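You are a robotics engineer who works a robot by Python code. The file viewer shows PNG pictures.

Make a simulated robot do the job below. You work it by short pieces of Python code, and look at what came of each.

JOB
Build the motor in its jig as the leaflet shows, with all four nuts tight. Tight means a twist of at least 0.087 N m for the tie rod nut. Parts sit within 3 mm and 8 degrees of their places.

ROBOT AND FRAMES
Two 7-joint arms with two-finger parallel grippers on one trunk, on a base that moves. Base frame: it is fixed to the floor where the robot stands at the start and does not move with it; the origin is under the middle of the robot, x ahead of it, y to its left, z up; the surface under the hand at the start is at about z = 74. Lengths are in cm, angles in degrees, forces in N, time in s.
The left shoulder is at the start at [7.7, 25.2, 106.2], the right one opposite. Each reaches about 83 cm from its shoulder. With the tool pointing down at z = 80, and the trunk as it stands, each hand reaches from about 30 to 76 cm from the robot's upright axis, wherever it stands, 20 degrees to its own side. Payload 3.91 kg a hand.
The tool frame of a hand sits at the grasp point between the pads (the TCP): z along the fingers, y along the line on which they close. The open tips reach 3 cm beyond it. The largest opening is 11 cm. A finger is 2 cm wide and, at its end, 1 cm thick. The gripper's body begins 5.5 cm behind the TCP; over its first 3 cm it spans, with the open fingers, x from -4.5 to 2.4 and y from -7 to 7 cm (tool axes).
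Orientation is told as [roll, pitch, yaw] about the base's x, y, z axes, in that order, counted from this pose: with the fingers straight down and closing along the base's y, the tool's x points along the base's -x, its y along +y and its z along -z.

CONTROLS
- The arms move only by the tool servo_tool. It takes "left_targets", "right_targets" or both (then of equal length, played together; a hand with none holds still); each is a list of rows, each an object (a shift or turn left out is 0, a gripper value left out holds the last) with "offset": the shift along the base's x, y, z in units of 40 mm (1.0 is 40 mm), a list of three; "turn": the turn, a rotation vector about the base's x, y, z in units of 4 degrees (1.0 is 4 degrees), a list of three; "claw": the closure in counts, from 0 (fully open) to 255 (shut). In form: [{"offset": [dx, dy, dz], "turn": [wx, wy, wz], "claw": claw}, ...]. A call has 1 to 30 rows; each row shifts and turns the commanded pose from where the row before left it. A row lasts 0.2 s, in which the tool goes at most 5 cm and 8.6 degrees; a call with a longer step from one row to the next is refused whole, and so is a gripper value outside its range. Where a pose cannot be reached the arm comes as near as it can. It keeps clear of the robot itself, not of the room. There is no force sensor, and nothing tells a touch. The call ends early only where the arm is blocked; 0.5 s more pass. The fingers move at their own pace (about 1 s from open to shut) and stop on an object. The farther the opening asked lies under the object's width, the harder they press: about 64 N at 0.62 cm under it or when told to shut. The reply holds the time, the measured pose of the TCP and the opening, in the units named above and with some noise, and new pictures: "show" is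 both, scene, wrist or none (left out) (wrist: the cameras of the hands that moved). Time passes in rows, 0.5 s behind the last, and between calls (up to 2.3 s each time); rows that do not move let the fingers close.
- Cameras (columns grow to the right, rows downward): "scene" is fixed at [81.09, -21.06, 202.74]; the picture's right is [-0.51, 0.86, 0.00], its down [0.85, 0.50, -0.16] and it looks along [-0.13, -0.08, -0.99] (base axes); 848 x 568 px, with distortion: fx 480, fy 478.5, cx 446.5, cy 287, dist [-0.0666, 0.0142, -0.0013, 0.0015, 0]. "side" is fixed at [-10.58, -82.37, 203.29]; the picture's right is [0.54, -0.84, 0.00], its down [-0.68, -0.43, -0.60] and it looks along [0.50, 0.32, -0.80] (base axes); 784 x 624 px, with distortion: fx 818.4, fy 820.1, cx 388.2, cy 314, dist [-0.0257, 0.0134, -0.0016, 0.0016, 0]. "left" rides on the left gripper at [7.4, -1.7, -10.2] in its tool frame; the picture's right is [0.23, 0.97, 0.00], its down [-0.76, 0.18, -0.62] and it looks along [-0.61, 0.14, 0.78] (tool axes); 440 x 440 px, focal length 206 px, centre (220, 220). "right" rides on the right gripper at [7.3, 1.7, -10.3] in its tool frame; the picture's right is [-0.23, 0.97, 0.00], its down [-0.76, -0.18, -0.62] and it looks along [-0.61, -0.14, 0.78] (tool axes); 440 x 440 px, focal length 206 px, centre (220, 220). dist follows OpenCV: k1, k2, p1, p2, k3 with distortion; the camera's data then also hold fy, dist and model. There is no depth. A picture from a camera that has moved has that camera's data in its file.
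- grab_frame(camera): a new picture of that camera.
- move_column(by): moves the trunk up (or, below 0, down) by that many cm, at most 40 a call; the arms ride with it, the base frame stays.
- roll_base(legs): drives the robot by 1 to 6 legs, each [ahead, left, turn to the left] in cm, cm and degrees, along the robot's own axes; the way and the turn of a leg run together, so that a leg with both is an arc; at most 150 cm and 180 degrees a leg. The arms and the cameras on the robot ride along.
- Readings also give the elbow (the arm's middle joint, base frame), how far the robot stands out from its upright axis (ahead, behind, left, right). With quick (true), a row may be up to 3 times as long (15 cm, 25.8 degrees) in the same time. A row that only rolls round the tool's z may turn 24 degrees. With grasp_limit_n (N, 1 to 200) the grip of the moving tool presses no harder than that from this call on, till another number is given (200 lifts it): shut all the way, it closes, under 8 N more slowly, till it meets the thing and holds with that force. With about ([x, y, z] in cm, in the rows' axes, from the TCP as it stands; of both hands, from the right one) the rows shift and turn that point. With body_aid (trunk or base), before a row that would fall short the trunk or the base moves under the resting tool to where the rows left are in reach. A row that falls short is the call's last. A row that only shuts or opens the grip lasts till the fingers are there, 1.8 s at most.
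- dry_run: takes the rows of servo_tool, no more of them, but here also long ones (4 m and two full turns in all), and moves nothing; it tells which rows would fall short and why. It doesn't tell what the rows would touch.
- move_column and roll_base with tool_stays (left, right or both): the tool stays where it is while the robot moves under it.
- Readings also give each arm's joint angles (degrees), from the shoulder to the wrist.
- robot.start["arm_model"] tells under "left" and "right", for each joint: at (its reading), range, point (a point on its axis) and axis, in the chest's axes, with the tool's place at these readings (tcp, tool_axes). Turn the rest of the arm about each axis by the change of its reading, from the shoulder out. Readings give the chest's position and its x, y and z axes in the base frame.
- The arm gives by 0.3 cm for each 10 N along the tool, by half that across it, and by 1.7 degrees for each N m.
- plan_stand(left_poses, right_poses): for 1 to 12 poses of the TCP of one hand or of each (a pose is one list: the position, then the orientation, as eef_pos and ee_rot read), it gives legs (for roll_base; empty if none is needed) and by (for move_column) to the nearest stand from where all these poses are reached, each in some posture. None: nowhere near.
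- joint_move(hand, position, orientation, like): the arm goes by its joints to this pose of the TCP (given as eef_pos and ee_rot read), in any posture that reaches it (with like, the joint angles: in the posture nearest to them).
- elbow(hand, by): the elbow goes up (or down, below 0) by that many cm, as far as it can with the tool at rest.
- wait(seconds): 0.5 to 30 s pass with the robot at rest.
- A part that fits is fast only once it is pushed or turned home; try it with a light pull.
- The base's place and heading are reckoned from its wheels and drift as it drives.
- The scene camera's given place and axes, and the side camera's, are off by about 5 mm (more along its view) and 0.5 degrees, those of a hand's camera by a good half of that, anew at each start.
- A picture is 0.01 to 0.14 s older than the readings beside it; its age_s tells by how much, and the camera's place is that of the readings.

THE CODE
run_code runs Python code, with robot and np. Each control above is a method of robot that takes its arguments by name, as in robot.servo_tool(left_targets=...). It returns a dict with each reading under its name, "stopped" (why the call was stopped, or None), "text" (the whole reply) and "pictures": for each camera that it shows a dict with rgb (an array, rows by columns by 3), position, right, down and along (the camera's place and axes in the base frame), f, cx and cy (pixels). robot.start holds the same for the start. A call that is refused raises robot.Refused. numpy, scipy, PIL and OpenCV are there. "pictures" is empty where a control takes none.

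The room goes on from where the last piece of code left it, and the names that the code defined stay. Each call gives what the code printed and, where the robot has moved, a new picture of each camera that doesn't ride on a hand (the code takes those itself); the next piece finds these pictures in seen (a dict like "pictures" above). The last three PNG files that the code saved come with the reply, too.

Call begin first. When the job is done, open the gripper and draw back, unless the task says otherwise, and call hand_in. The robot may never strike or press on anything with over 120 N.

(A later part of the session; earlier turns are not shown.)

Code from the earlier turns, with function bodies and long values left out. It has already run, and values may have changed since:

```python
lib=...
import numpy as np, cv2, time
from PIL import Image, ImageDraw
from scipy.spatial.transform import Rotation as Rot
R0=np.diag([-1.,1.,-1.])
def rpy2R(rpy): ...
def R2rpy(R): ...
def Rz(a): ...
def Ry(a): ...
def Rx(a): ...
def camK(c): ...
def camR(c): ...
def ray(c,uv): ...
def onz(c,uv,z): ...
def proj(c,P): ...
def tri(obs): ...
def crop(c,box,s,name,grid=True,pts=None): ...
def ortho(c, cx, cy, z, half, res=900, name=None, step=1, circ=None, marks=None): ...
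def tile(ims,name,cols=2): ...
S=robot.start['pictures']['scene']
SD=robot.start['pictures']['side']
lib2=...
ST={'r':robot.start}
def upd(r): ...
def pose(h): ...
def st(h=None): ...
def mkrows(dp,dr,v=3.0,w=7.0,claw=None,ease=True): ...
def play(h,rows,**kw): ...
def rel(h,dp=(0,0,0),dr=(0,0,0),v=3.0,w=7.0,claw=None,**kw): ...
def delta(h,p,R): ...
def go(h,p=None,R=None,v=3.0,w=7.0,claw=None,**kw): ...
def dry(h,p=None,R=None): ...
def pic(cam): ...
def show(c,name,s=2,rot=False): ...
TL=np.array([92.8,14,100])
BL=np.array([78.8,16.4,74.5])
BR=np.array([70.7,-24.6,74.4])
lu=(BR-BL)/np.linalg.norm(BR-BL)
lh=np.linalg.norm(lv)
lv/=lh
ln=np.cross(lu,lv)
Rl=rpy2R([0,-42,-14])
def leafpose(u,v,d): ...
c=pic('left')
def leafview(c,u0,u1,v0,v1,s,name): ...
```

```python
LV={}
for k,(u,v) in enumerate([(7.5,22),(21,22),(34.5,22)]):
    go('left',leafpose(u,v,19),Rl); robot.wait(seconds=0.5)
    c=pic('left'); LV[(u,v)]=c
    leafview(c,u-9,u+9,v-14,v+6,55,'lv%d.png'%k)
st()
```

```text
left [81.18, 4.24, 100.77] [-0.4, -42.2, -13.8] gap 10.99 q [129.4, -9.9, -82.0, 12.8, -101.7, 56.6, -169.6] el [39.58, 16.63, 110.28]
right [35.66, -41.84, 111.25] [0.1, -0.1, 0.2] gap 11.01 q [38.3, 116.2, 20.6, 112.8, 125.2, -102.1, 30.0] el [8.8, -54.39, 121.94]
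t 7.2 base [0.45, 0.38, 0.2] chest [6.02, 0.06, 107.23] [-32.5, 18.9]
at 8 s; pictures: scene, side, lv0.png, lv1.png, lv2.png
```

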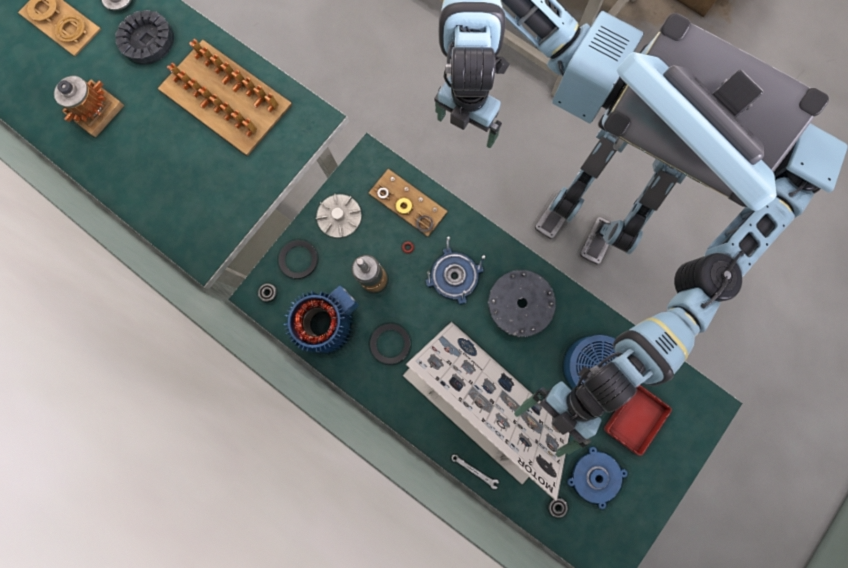

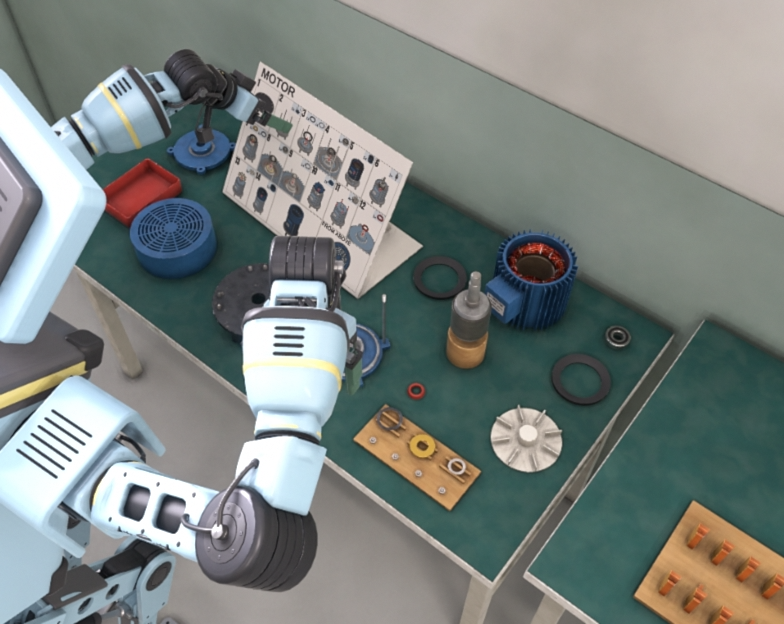

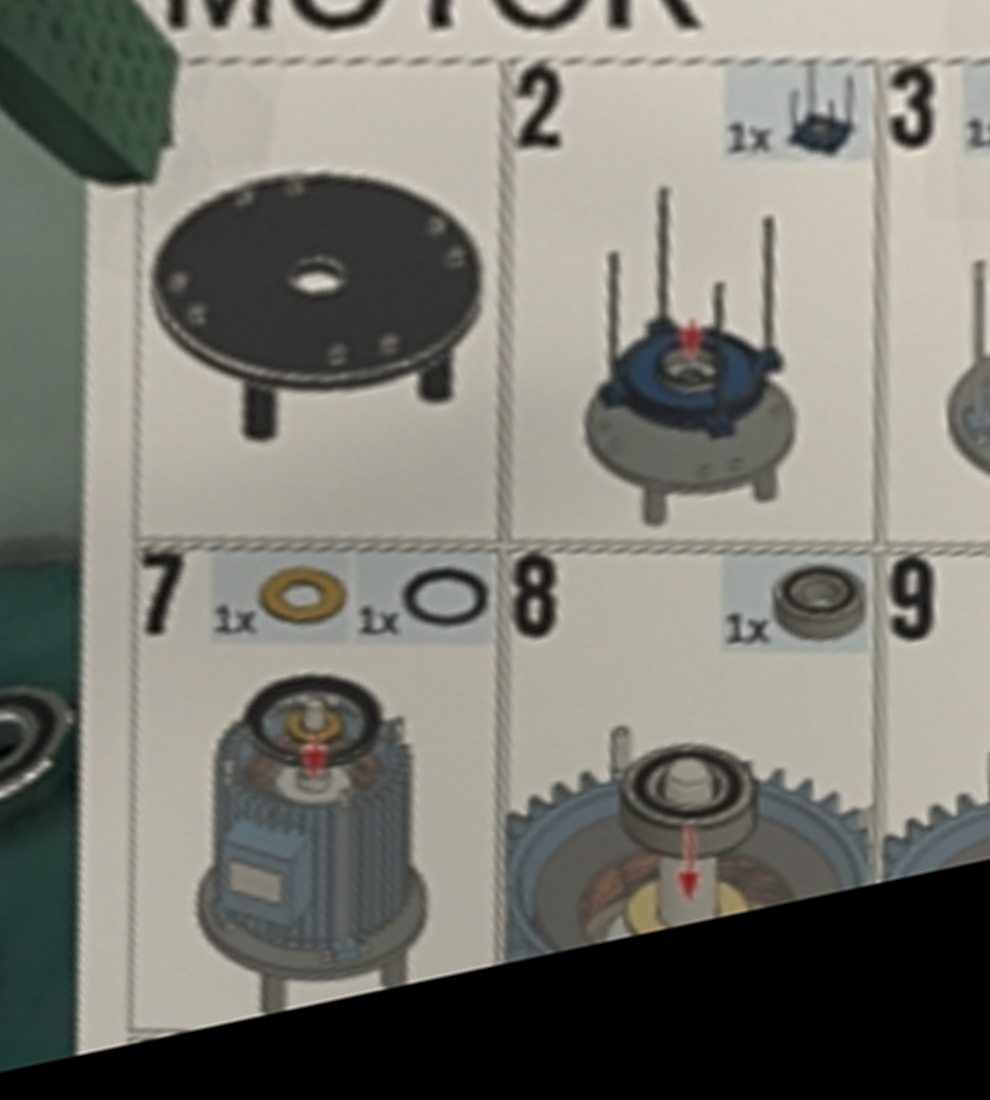

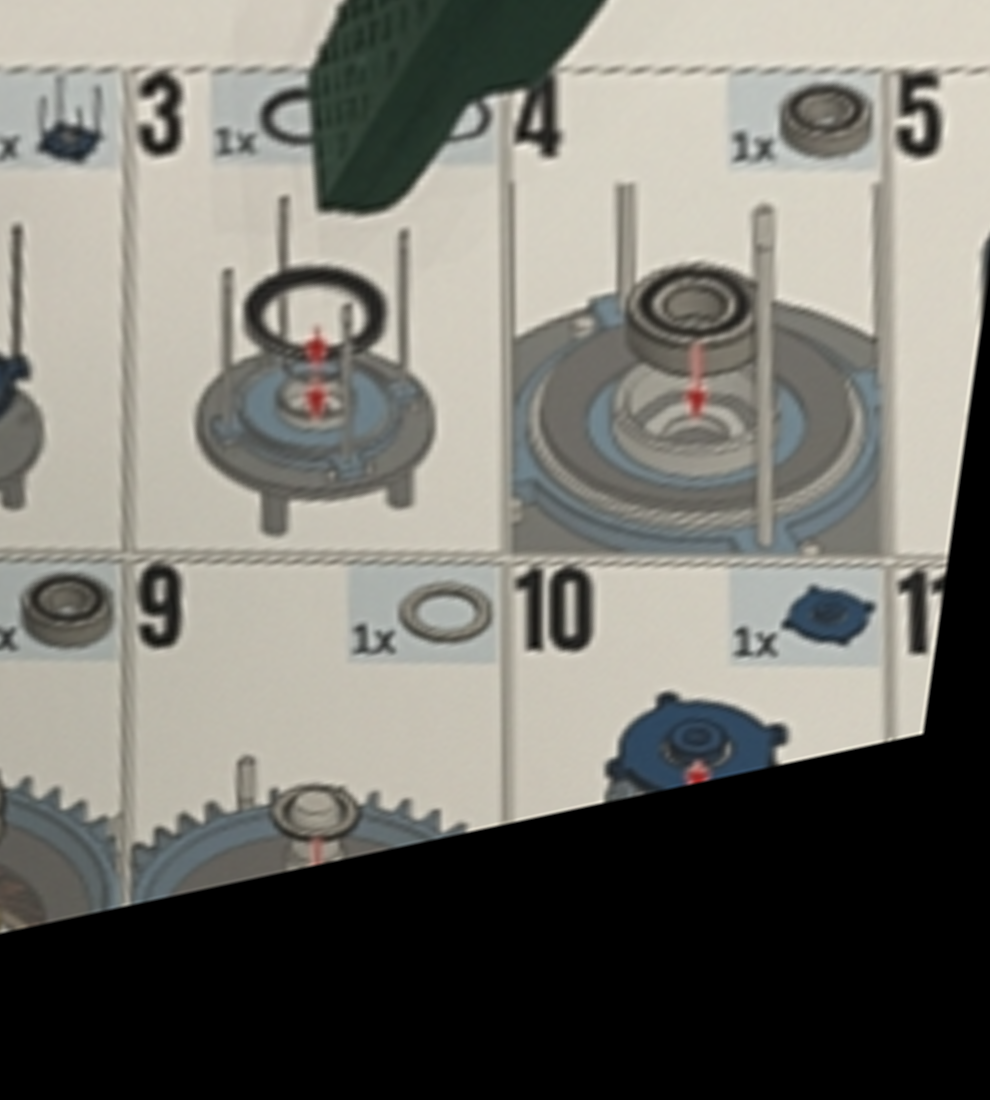

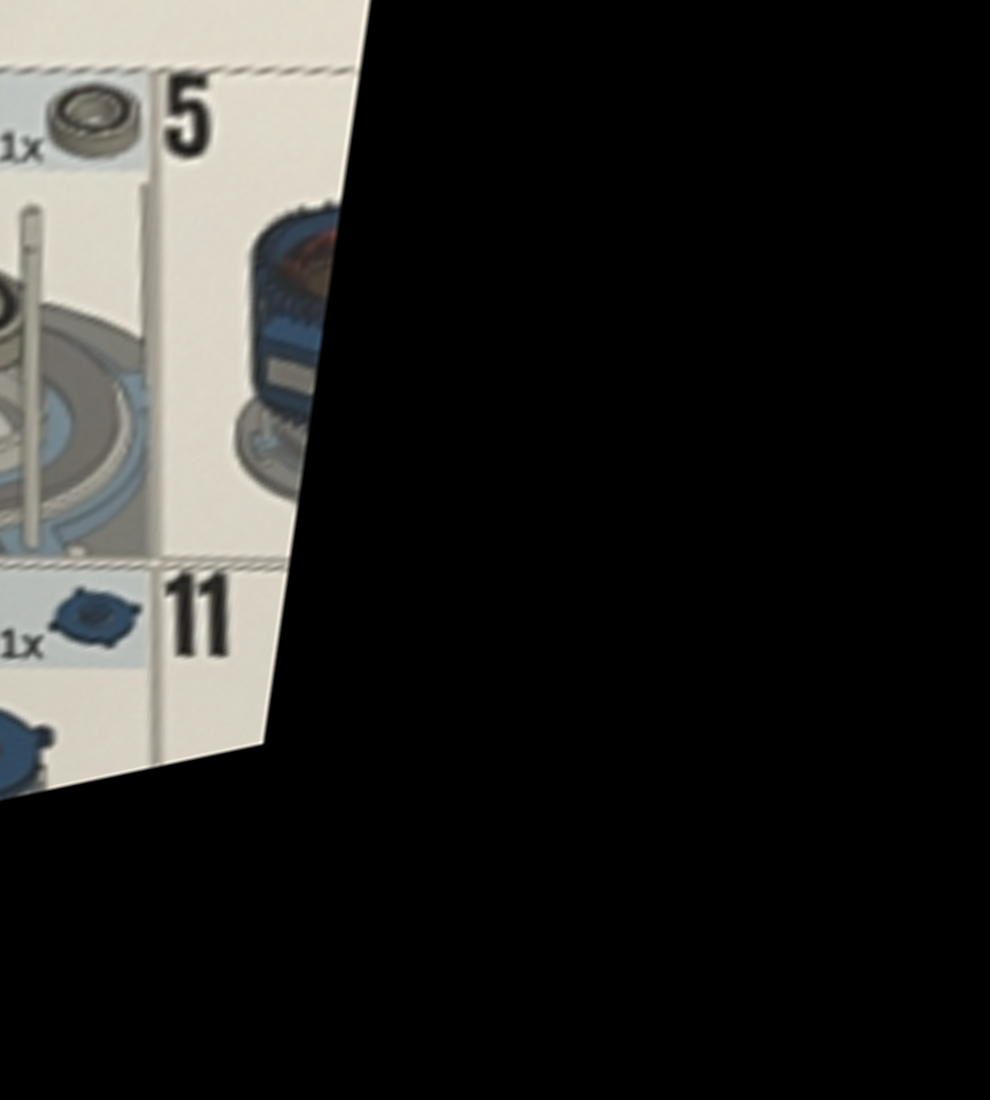

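```python
lib3 = r'''
from scipy.optimize import least_squares
AM=robot.start['arm_model']
def chest():
    r=ST['r']; return np.array(r['chest position'],float), np.array(r['chest axes'],float).T
def _rot(a,t):
    K=np.array([[0,-a[2],a[1]],[a[2],0,-a[0]],[-a[1],a[0],0]]); return np.eye(3)+np.sin(t)*K+(1-np.cos(t))*K@K
_A={h:[np.array(a)/np.linalg.norm(a) for a in AM[h]['axis']] for h in AM}
_P={h:np.array(AM[h]['point']) for h in AM}
def fk(h,q,ch=None,full=False):
    m=AM[h]; cp,cR=ch if ch is not None else chest()
    R=np.eye(3); t=np.zeros(3); pts=[]
    for i in range(7):
        Ri=_rot(_A[h][i],np.radians(q[i]-m['at'][i])); p=_P[h][i]
        pts.append(cp+cR@(R@p+t))
        t=t+R@(p-Ri@p); R=R@Ri
    p=cp+cR@(R@np.array(m['tcp'])+t); Rt=cR@R@np.array(m['tool_axes']).T
    return (p,Rt,np.array(pts)) if full else (p,Rt)
def ik(h,p,R,q0,ch=None,wq=0.0):
    rng=np.array(AM[h]['range'],float); lo=rng[:,0]+1; hi=rng[:,1]-1; mid=(lo+hi)/2; hw=(hi-lo)/2
    R=np.array(R,float)
    if R.shape==(3,): R=rpy2R(R)
    q0=np.clip(q0,lo+.01,hi-.01)
    def f(q):
        a,b=fk(h,q,ch)
        return np.r_[a-p,np.degrees(Rot.from_matrix(b@R.T).as_rotvec())*.5,0.08*((q-mid)/hw)**3,wq*(q-q0)]
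    s=least_squares(f,q0,bounds=(lo,hi),max_nfev=60)
    return s.x,np.linalg.norm(s.fun[:6])
def iks(h,p,R,ch=None,n=12,seed=0):
    rng=np.array(AM[h]['range'],float); g=np.random.default_rng(seed); out=[]
    for k in range(n):
        q0=np.array(ST['r'][h+'_joint angles']) if k==0 else g.uniform(rng[:,0]*.8,rng[:,1]*.8)
        q,e=ik(h,np.array(p,float),R,q0,ch)
        if e<0.15 and not any(np.abs(q-o).max()<15 for o in out): out.append(q)
    return out
def margin(h,q):
    rng=np.array(AM[h]['range'],float); return np.minimum(q-rng[:,0],rng[:,1]-q).min()
def qn(h): return np.array(ST['r'][h+'_joint angles'],float)
def upd(r):
    if 'left_eef_pos' in r: ST['r']=r
    if r.get('stopped'): print('STOPPED:',r['stopped'])
    extra=[l for l in r['text'].split('\n') if not any(l.startswith(k) for k in ['t:','left_','right_','trunk travel','robot x','stands out','chest '])]
    extra=[l for l in extra if l.strip()]
    if extra: print('  >>',' | '.join(extra))
    return r
'''
open('lib3.py','w').write(lib3); exec(lib3)
p,R=fk('left',qn('left')); print(p,R2rpy(R))
r=go('left',leafpose(21,17,30),Rl); print(r['text'])
for a in [(21,22,19),(34.5,22,19),(34.5,13,19),(21,13,19)]:
    print(a,[q.round() for q in iks('left',leafpose(*a),Rl)])
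```

```text
[ 81.24   4.36 100.73] [ -0.52 -42.23 -13.77]
  >> left joints allow a turn about the tool's z of: [40.0, -320.0]
t: 9.3
left_eef_pos: [69.63, -3.11, 102.06]
left_ee_rot: [0.4, -42.3, -14.1]
left_finger_gap: 10.99
left_joint angles: [133.5, 5.5, -89.7, 67.3, -113.2, 68.4, -126.7]
left_elbow: [40.57, 25.4, 112.75]
right_eef_pos: [35.67, -41.82, 111.25]
right_ee_rot: [0.1, -0.1, 0.2]
right_finger_gap: 11.01
right_joint angles: [38.3, 116.2, 20.6, 112.8, 125.2, -102.1, 30.0]
right_elbow: [8.8, -54.39, 121.94]
left joints allow a turn about the tool's z of: [40.0, -320.0]
trunk travel left (down, up): [-32.5, 18.9]
robot x, y, heading: [0.45, 0.38, 0.2]
stands out: [73.9, 31.1, 32.0, 62.5]
chest position: [6.03, 0.08, 107.23]
chest axes: [[0.8457, 0.0, -0.5337], [0.0, 1.0, -0.0001], [0.5337, 0.0001, 0.8457]]
(21, 22, 19) []
(34.5, 22, 19) []
(34.5, 13, 19) []
(21, 13, 19) [array([ 125.,   -9.,  -94.,   34., -108.,   53., -143.]), array([119.,  -9., -76.,  34.,  55., -59.,  33.]), array([114., -11., -58.,  34.,  38., -63.,  29.])]
at 9 s; pictures: scene, side
```

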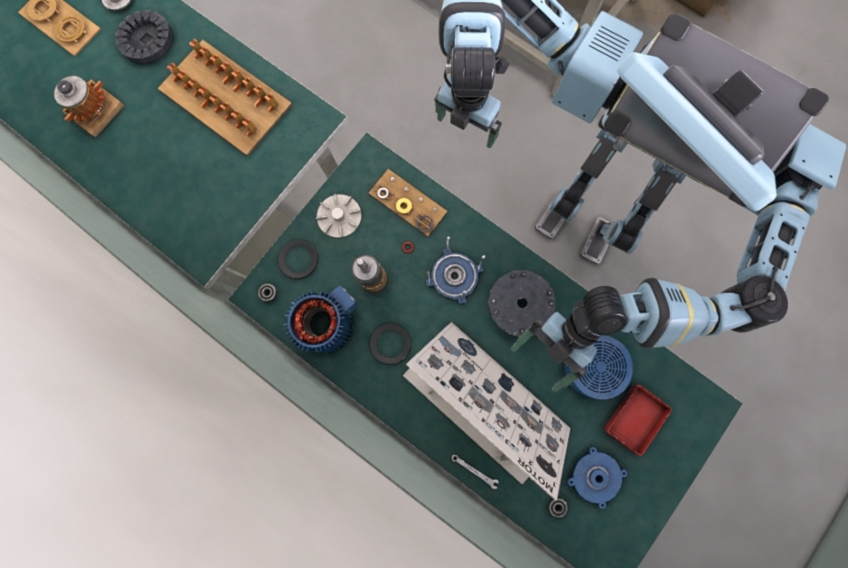

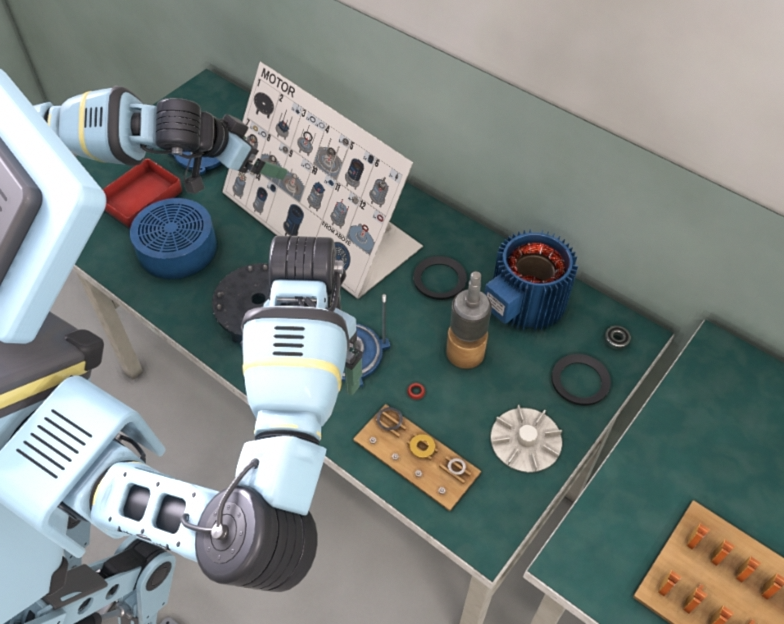

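```python
_upd=upd
def upd(r):
    if 'left_eef_pos' in r: ST['r']=r
    if r.get('stopped'): print('STOPPED:',r['stopped'])
    extra=[l for l in r['text'].split('\n') if l.strip() and 'joints allow' not in l and not any(l.startswith(k) for k in ['t:','left_','right_','trunk travel','robot x','stands out','chest '])]
    if extra: print('  >>',' | '.join(extra))
    return r
go('left',[58,8,106],Rl)
r=upd(robot.roll_base(legs=[[12,-20,0]])); st(); print(r['stands out'])
for a in [(21,22,19),(34.5,22,19),(34.5,13,19),(21,13,19)]:
    print(a,[q.round() for q in iks('left',leafpose(*a),Rl,n=1)])
```

```text
left [69.85, -12.1, 105.98] [-0.1, -41.9, -13.5] gap 10.99 q [139.1, 31.6, -86.0, 107.3, -110.0, 78.6, -115.2] el [47.87, 20.04, 115.19]
right [47.88, -62.12, 111.28] [0.0, -0.1, 0.4] gap 11.01 q [38.3, 116.2, 20.6, 112.8, 125.2, -102.1, 30.0] el [21.04, -74.83, 122.06]
t 13.9 base [12.38, -20.18, 0.2] chest [17.95, -20.48, 107.22] [-32.5, 18.9]
[62.2, 31.1, 46.3, 62.5]
(21, 22, 19) [array([ 130.,   33.,  -86.,   86., -112.,   66., -136.])]
(34.5, 22, 19) [array([ 133.,   17.,  -90.,   83., -115.,   70., -122.])]
(34.5, 13, 19) [array([ 127.,   22.,  -94.,   97., -125.,   69., -110.])]
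(21, 13, 19) [array([ 123.,   40.,  -90.,  100., -122.,   63., -126.])]
at 14 s; pictures: scene, side
```

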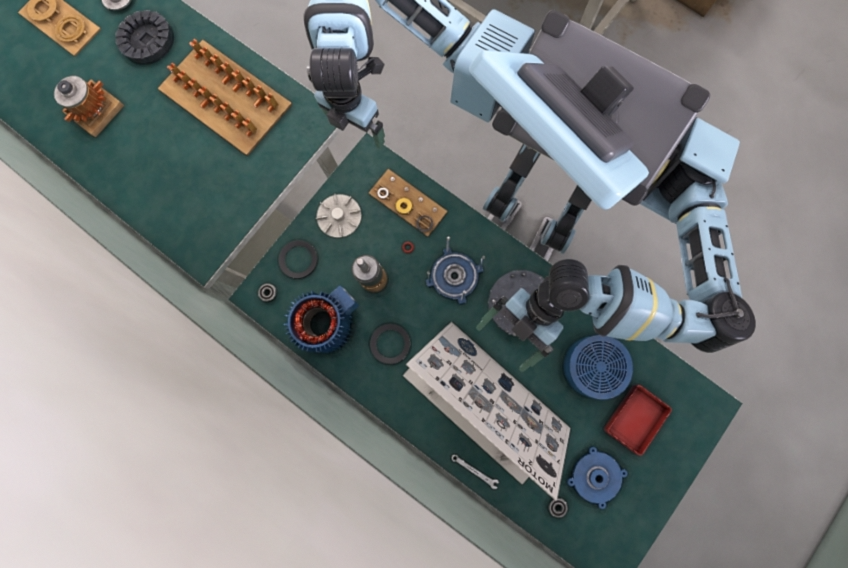

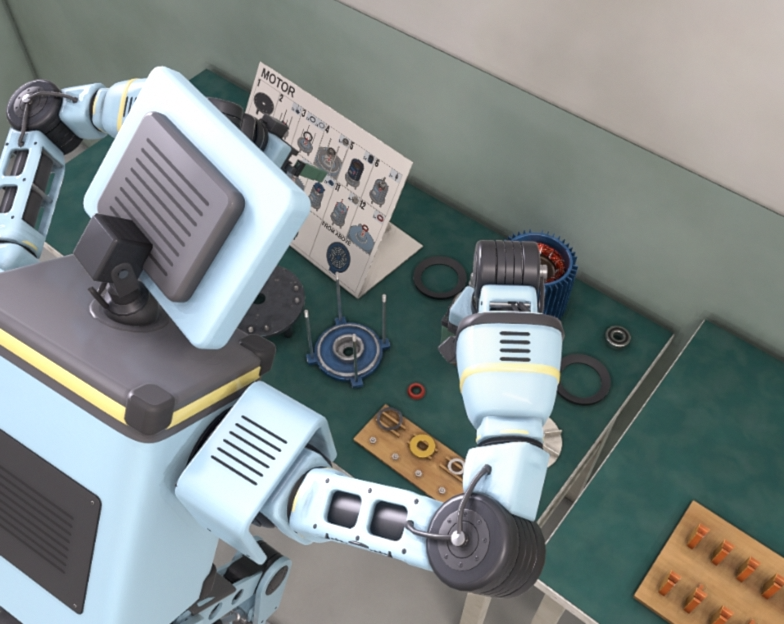

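```python
for k,(u,v) in enumerate([(18,21),(33,22),(33,14.5)]):
    go('left',leafpose(u,v,19),Rl); upd(robot.wait(seconds=0.5))
    c=pic('left'); LV[(u,v)]=c
    leafview(c,u-10,u+10,v-14,v+6,55,'lv%d.png'%k)
st()
```

```text
left [75.45, -16.37, 94.36] [0.1, -42.2, -14.1] gap 10.99 q [126.6, 22.8, -92.4, 96.2, -124.0, 68.9, -113.3] el [51.13, 15.0, 108.9]
right [47.88, -62.11, 111.29] [0.0, -0.1, 0.4] gap 11.01 q [38.1, 116.0, 20.3, 113.1, 124.9, -101.8, 30.1] el [20.96, -74.9, 122.19]
t 20.2 base [12.39, -20.2, 0.2] chest [17.9, -20.33, 107.6] [-32.5, 18.9]
at 20 s; pictures: scene, side, lv0.png, lv1.png, lv2.png
```

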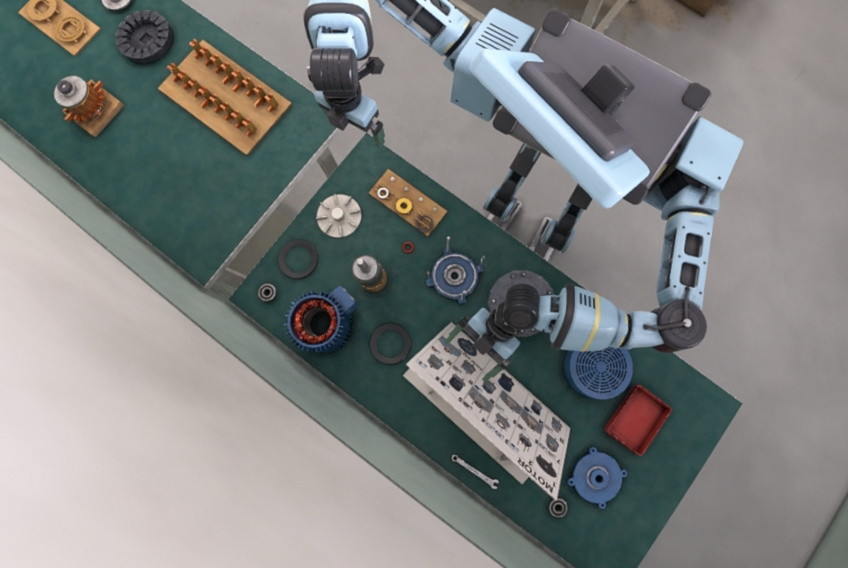

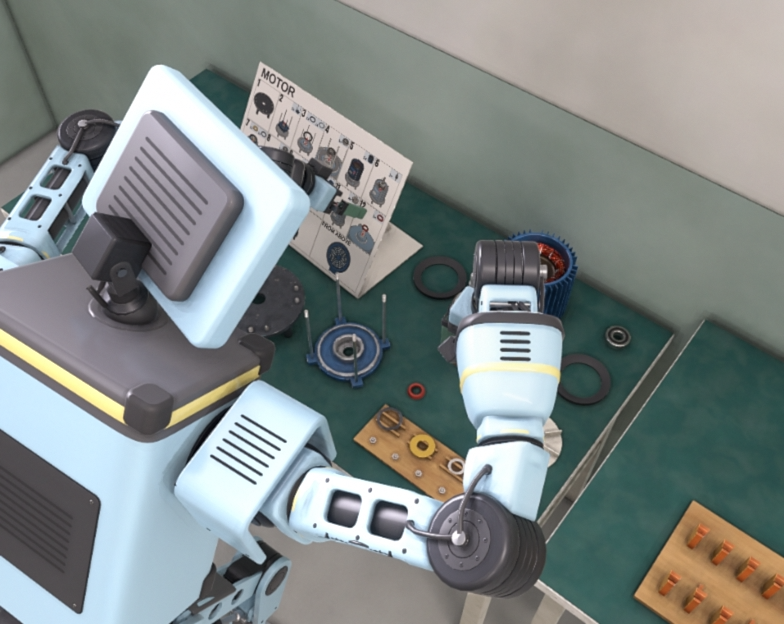

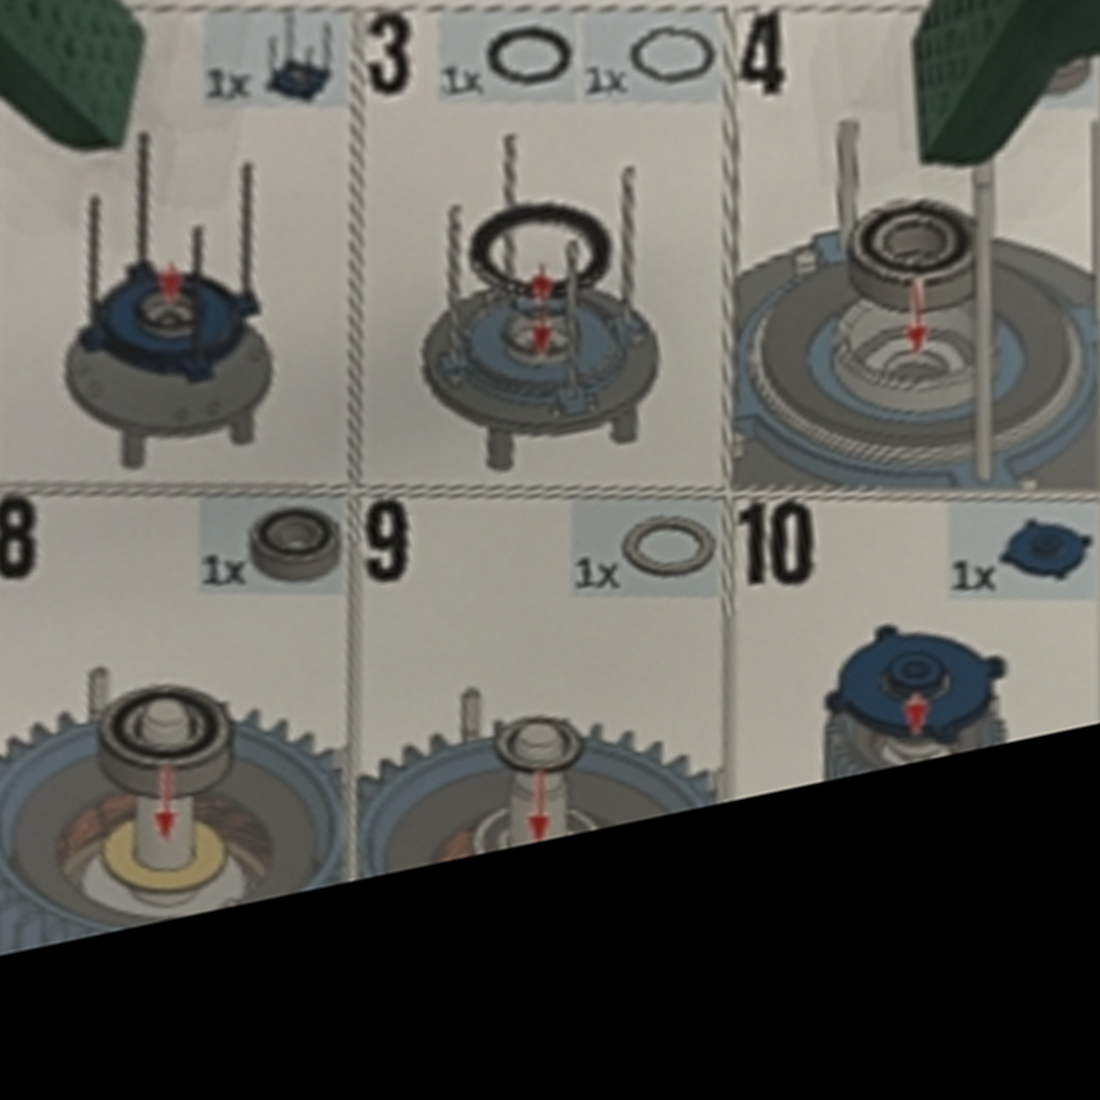

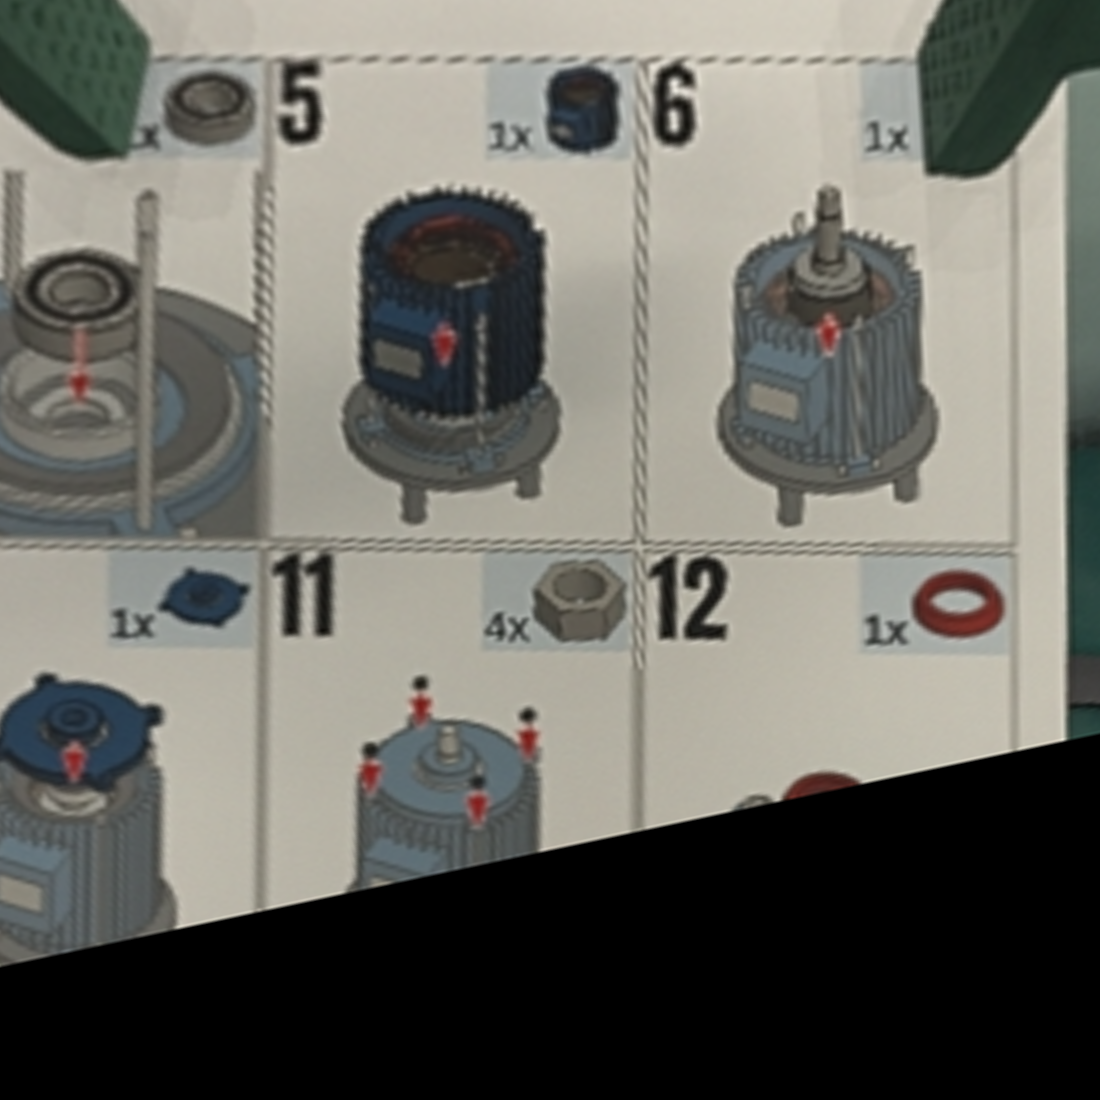

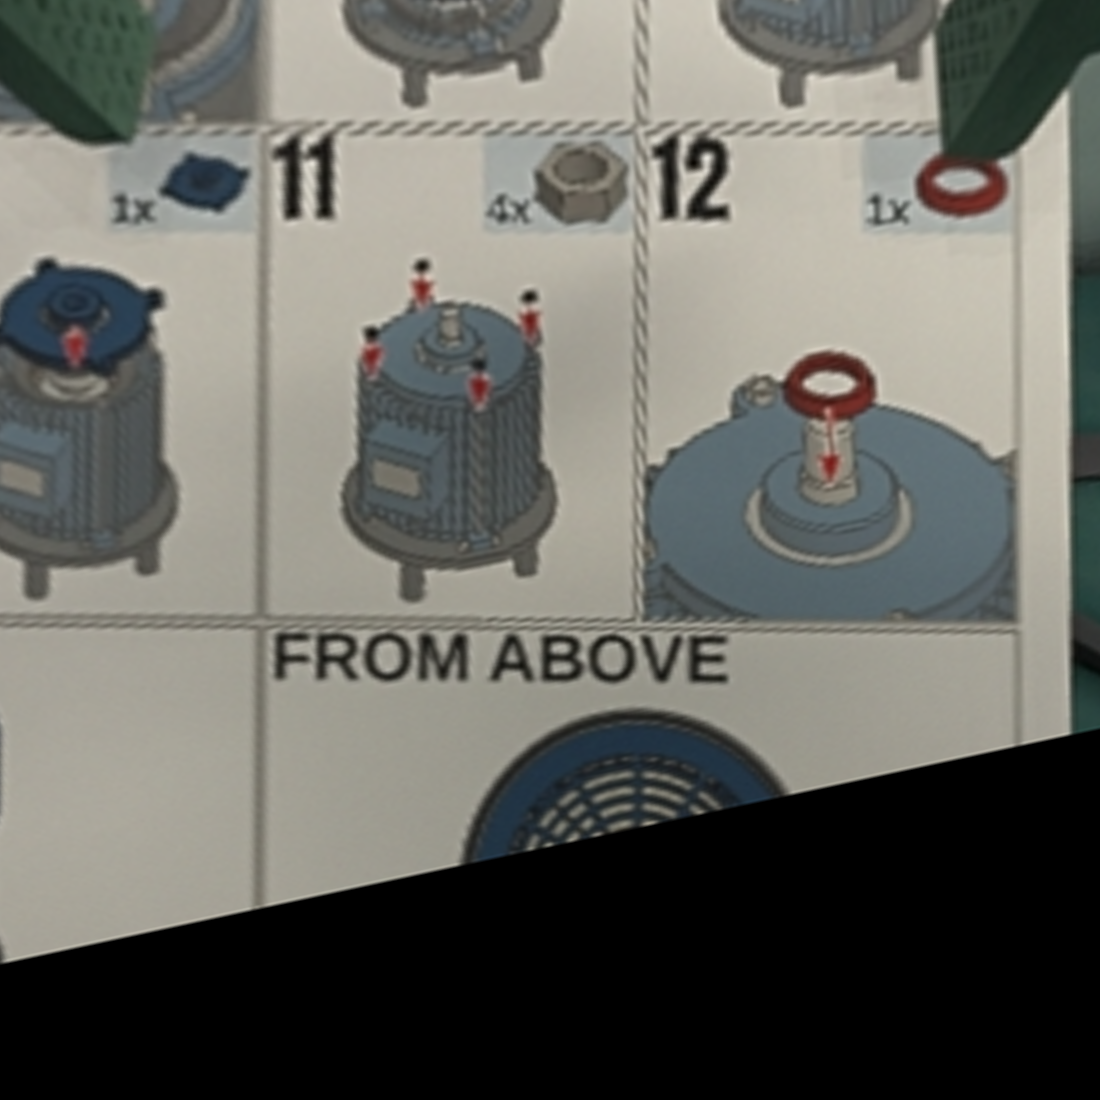

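```python
go('left',[69,-12,97],[0,-30,-12]); upd(robot.wait(seconds=0.5))
c=pic('left'); leafview(c,8,42,-2,11,40,'lv0.png')
go('left',[62,-12,99],[0,0,0]); go('left',[60,-12,92],[0,0,0]); upd(robot.wait(seconds=0.5)); st('left')
c=pic('left'); show(c,'l.png',2.5,True)
```

```text
left [59.85, -11.94, 92.14] [-0.2, 0.3, 0.0] gap 10.99 q [128.5, 26.9, -88.7, 104.4, -83.5, 92.4, -102.6] el [50.44, 17.69, 109.52]
at 25 s; pictures: scene, side, lv0.png, l.png
```

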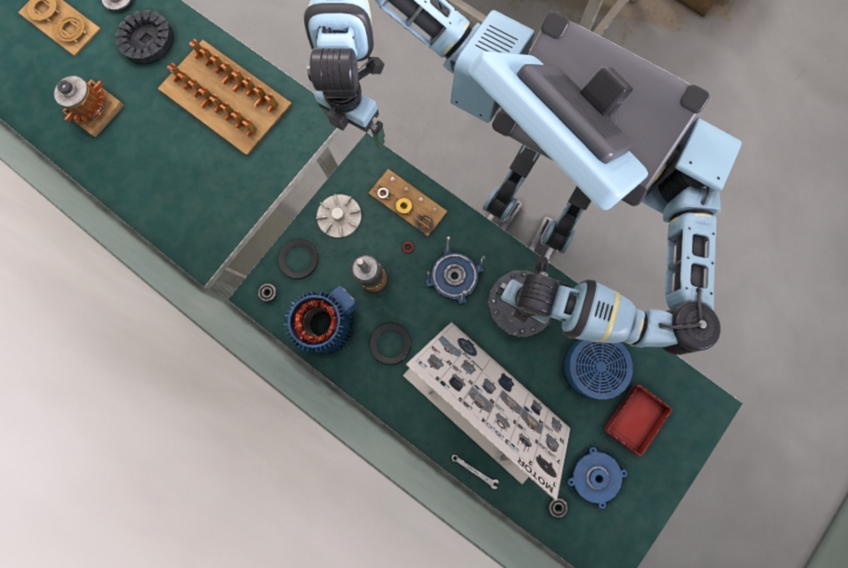

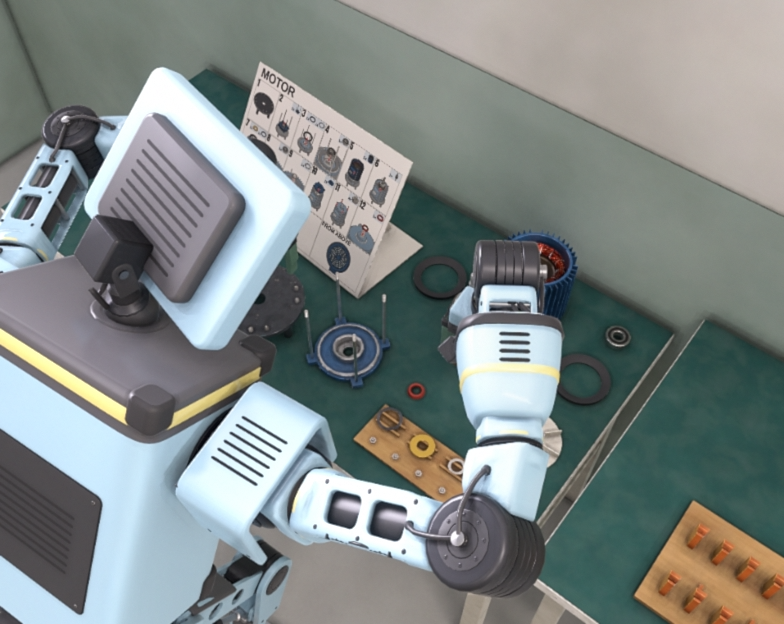

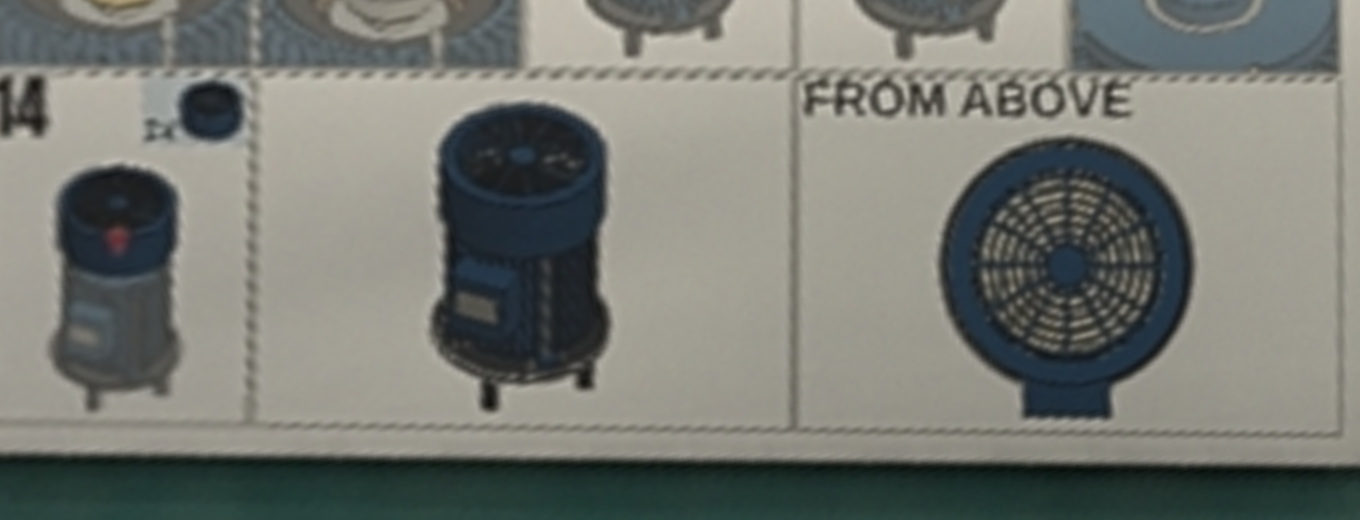

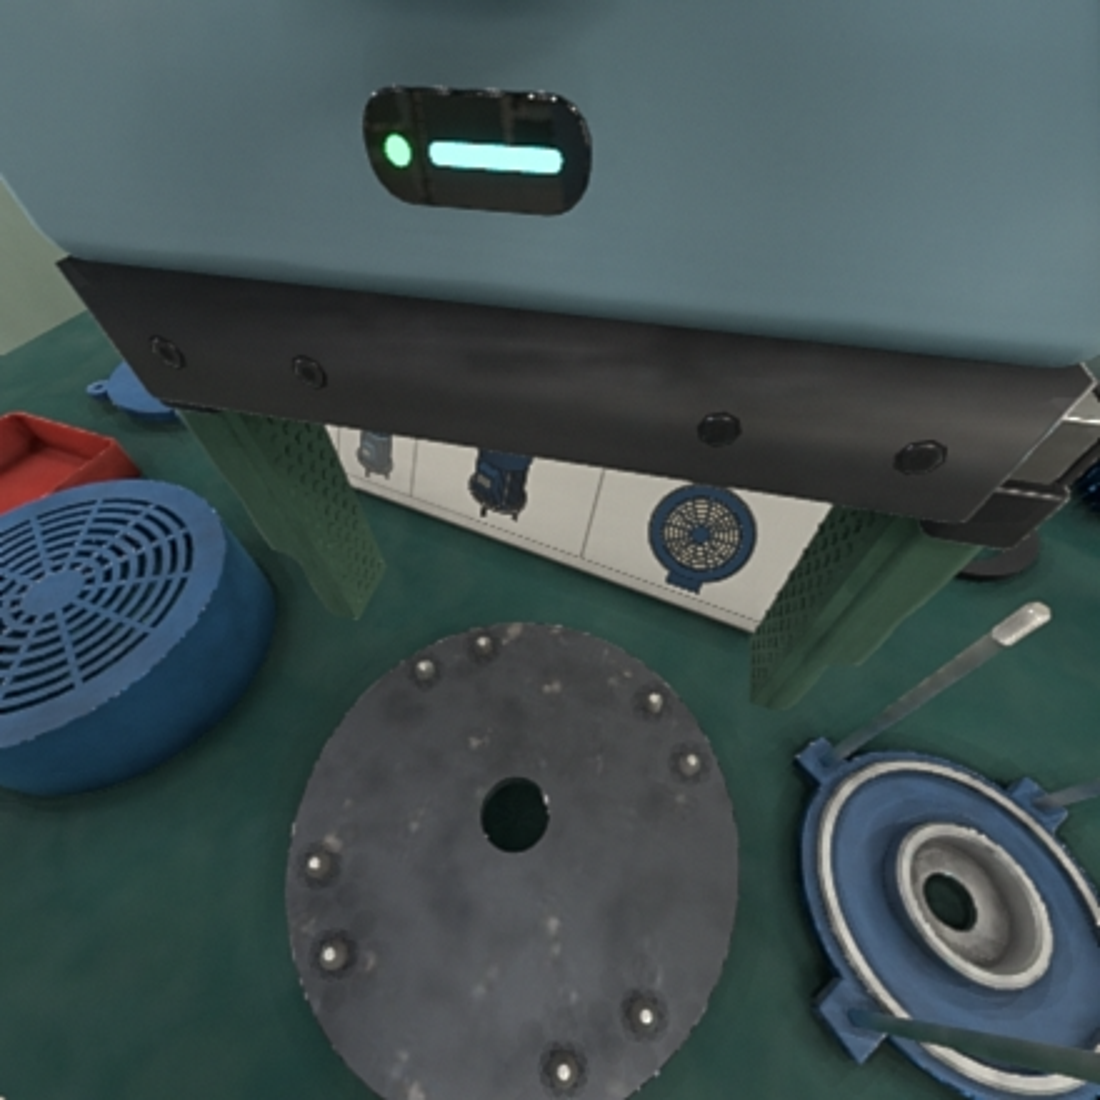

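```python
def snap(h='left',t=0.5):
    if t: upd(robot.wait(seconds=t))
    c=dict(pic(h)); c['tp'],c['tR']=pose(h); c['gap']=ST['r'][h+'_finger_gap']; c['hand']=h; c['q']=qn(h); c['base']=ST['r']['robot x, y, heading']
    return c
print(robot.grab_frame(camera='left').keys())
CAL=[snap()]
J0=np.array([58.,-12.,79.])
def viewpose(target,rpy,d,ang=14):
    R=rpy2R(rpy); dirv=R@np.array([-np.sin(np.radians(ang)),0.08,np.cos(np.radians(ang))])
    return np.array(target)-dirv*d-R@np.array([7.4,-1.7,-10.2])
views=[([0,0,0],23),([0,0,-35],23),([0,0,35],24),([0,0,80],26),([0,0,125],26),([0,0,170],26),([0,0,80],32),([0,-15,0],26),([15,0,0],28),([-15,0,0],28),([0,10,0],28),([0,0,0],33)]
for rpy,d in views:
    p=viewpose(J0,rpy,d); q,e=ik('left',p,rpy,qn('left'),wq=0.001); print(rpy,p,q.round(),round(e,2))
```

```text
dict_keys(['stopped', 'text', 'taken', 'pictures'])
[0, 0, 0] [ 59.84 -12.14  91.12] [ 130.   27.  -93.  105.  -83.   89. -102.] 0.0
[0, 0, -35] [ 59.42 -13.17  91.12] [ 130.   25.  -92.  105.  -83.   90. -136.] 0.0
[0, 0, 35] [ 59.43 -11.27  92.09] [132.  28. -93. 106. -81.  89. -68.] 0.0
[0, 0, 80] [ 58.57 -10.97  94.03] [135.  29. -93. 108. -78.  90. -22.] 0.0
[0, 0, 125] [ 57.67 -10.87  94.03] [136.  30. -94. 110. -78.  89.  24.] 0.0
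[0, 0, 170] [ 56.97 -11.43  94.03] [138.  29. -96. 111. -77.  87.  71.] 0.0
[0, 0, 80] [ 58.79 -12.49  99.85] [141.  26. -91. 103. -72.  93. -23.] 0.0
[0, -15, 0] [ 55.18 -12.38  93.8 ] [135.  29. -91. 123. -93.  89. -86.] 0.0
[15, 0, 0] [ 58.63 -16.91  95.25] [140.  10. -98.  95. -75.  99. -98.] 0.0
[-15, 0, 0] [58.63 -8.13 95.53] [ 127.   41.  -82.  112.  -78.   85. -108.] 0.0
[0, 10, 0] [ 61.56 -12.54  95.6 ] [ 134.   22.  -91.   91.  -70.   96. -111.] 0.0
[0, 0, 0] [ 57.42 -12.94 100.82] [ 140.   25.  -87.  104.  -72.   96. -100.] 0.0
at 26 s; pictures: scene, side
```

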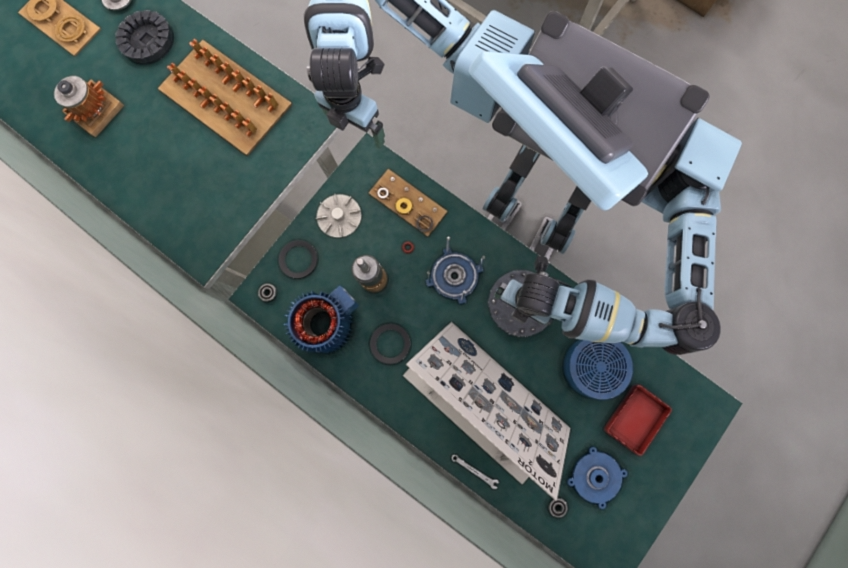

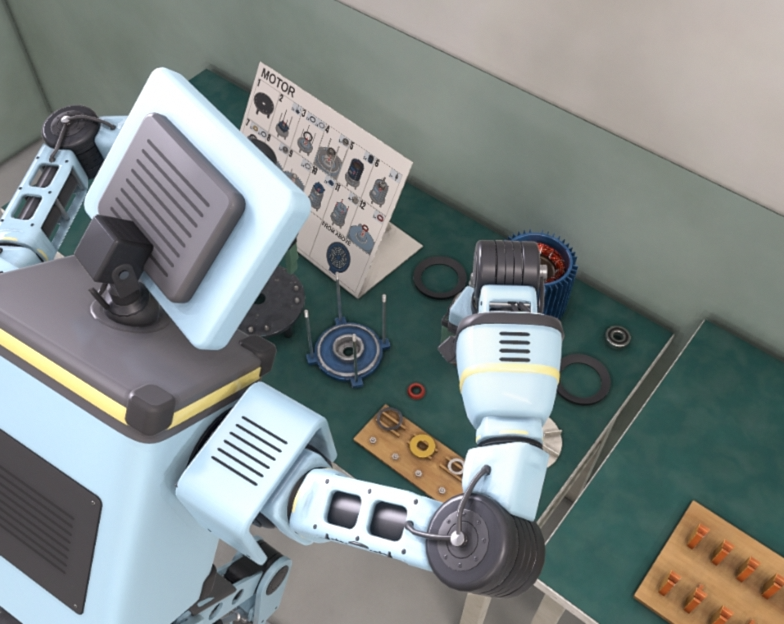

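```python
for rpy,d in views:
    go('left',viewpose(J0,rpy,d),rpy); CAL.append(snap())
import pickle
pickle.dump(CAL,open('cal.pkl','wb'))
tile([ortho(c,58,-12,79,11,350,step=0) for c in CAL[1:]],'t.png',4)
for c in CAL: print(c['tp'],c['tR'].T@(c['position']-c['tp']), (camR(c)@c['tR']).round(3)[2])
```

```text
[ 59.85 -11.94  92.15] [  7.33  -1.61 -10.16] [-0.61  0.14  0.78]
[ 59.86 -12.14  91.07] [  7.27  -1.62 -10.38] [-0.61  0.14  0.78]
[ 59.44 -13.26  91.04] [  7.27  -1.63 -10.27] [-0.61  0.14  0.78]
[ 59.39 -11.22  92.07] [  7.29  -1.71 -10.31] [-0.61  0.14  0.78]
[ 58.59 -10.92  94.11] [  7.43  -1.85 -10.26] [-0.61  0.14  0.78]
[ 57.67 -10.9   93.86] [  7.38  -1.83 -10.21] [-0.61  0.14  0.78]
[ 57.07 -11.47  93.92] [  7.35  -1.8  -10.41] [-0.61  0.14  0.78]
[ 58.69 -12.58 100.06] [  7.4   -1.77 -10.38] [-0.61  0.14  0.78]
[ 55.13 -12.45  93.74] [  7.23  -1.51 -10.4 ] [-0.61  0.14  0.78]
[ 58.72 -16.75  95.25] [  7.33  -1.59 -10.21] [-0.61  0.14  0.78]
[58.8  -8.13 95.58] [  7.48  -1.71 -10.37] [-0.61  0.14  0.78]
[ 61.26 -12.56  95.59] [  7.23  -1.71 -10.27] [-0.61  0.14  0.78]
[ 57.5  -12.97 100.84] [  7.16  -1.67 -10.31] [-0.61  0.14  0.78]
at 54 s; pictures: scene, side, t.png
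```

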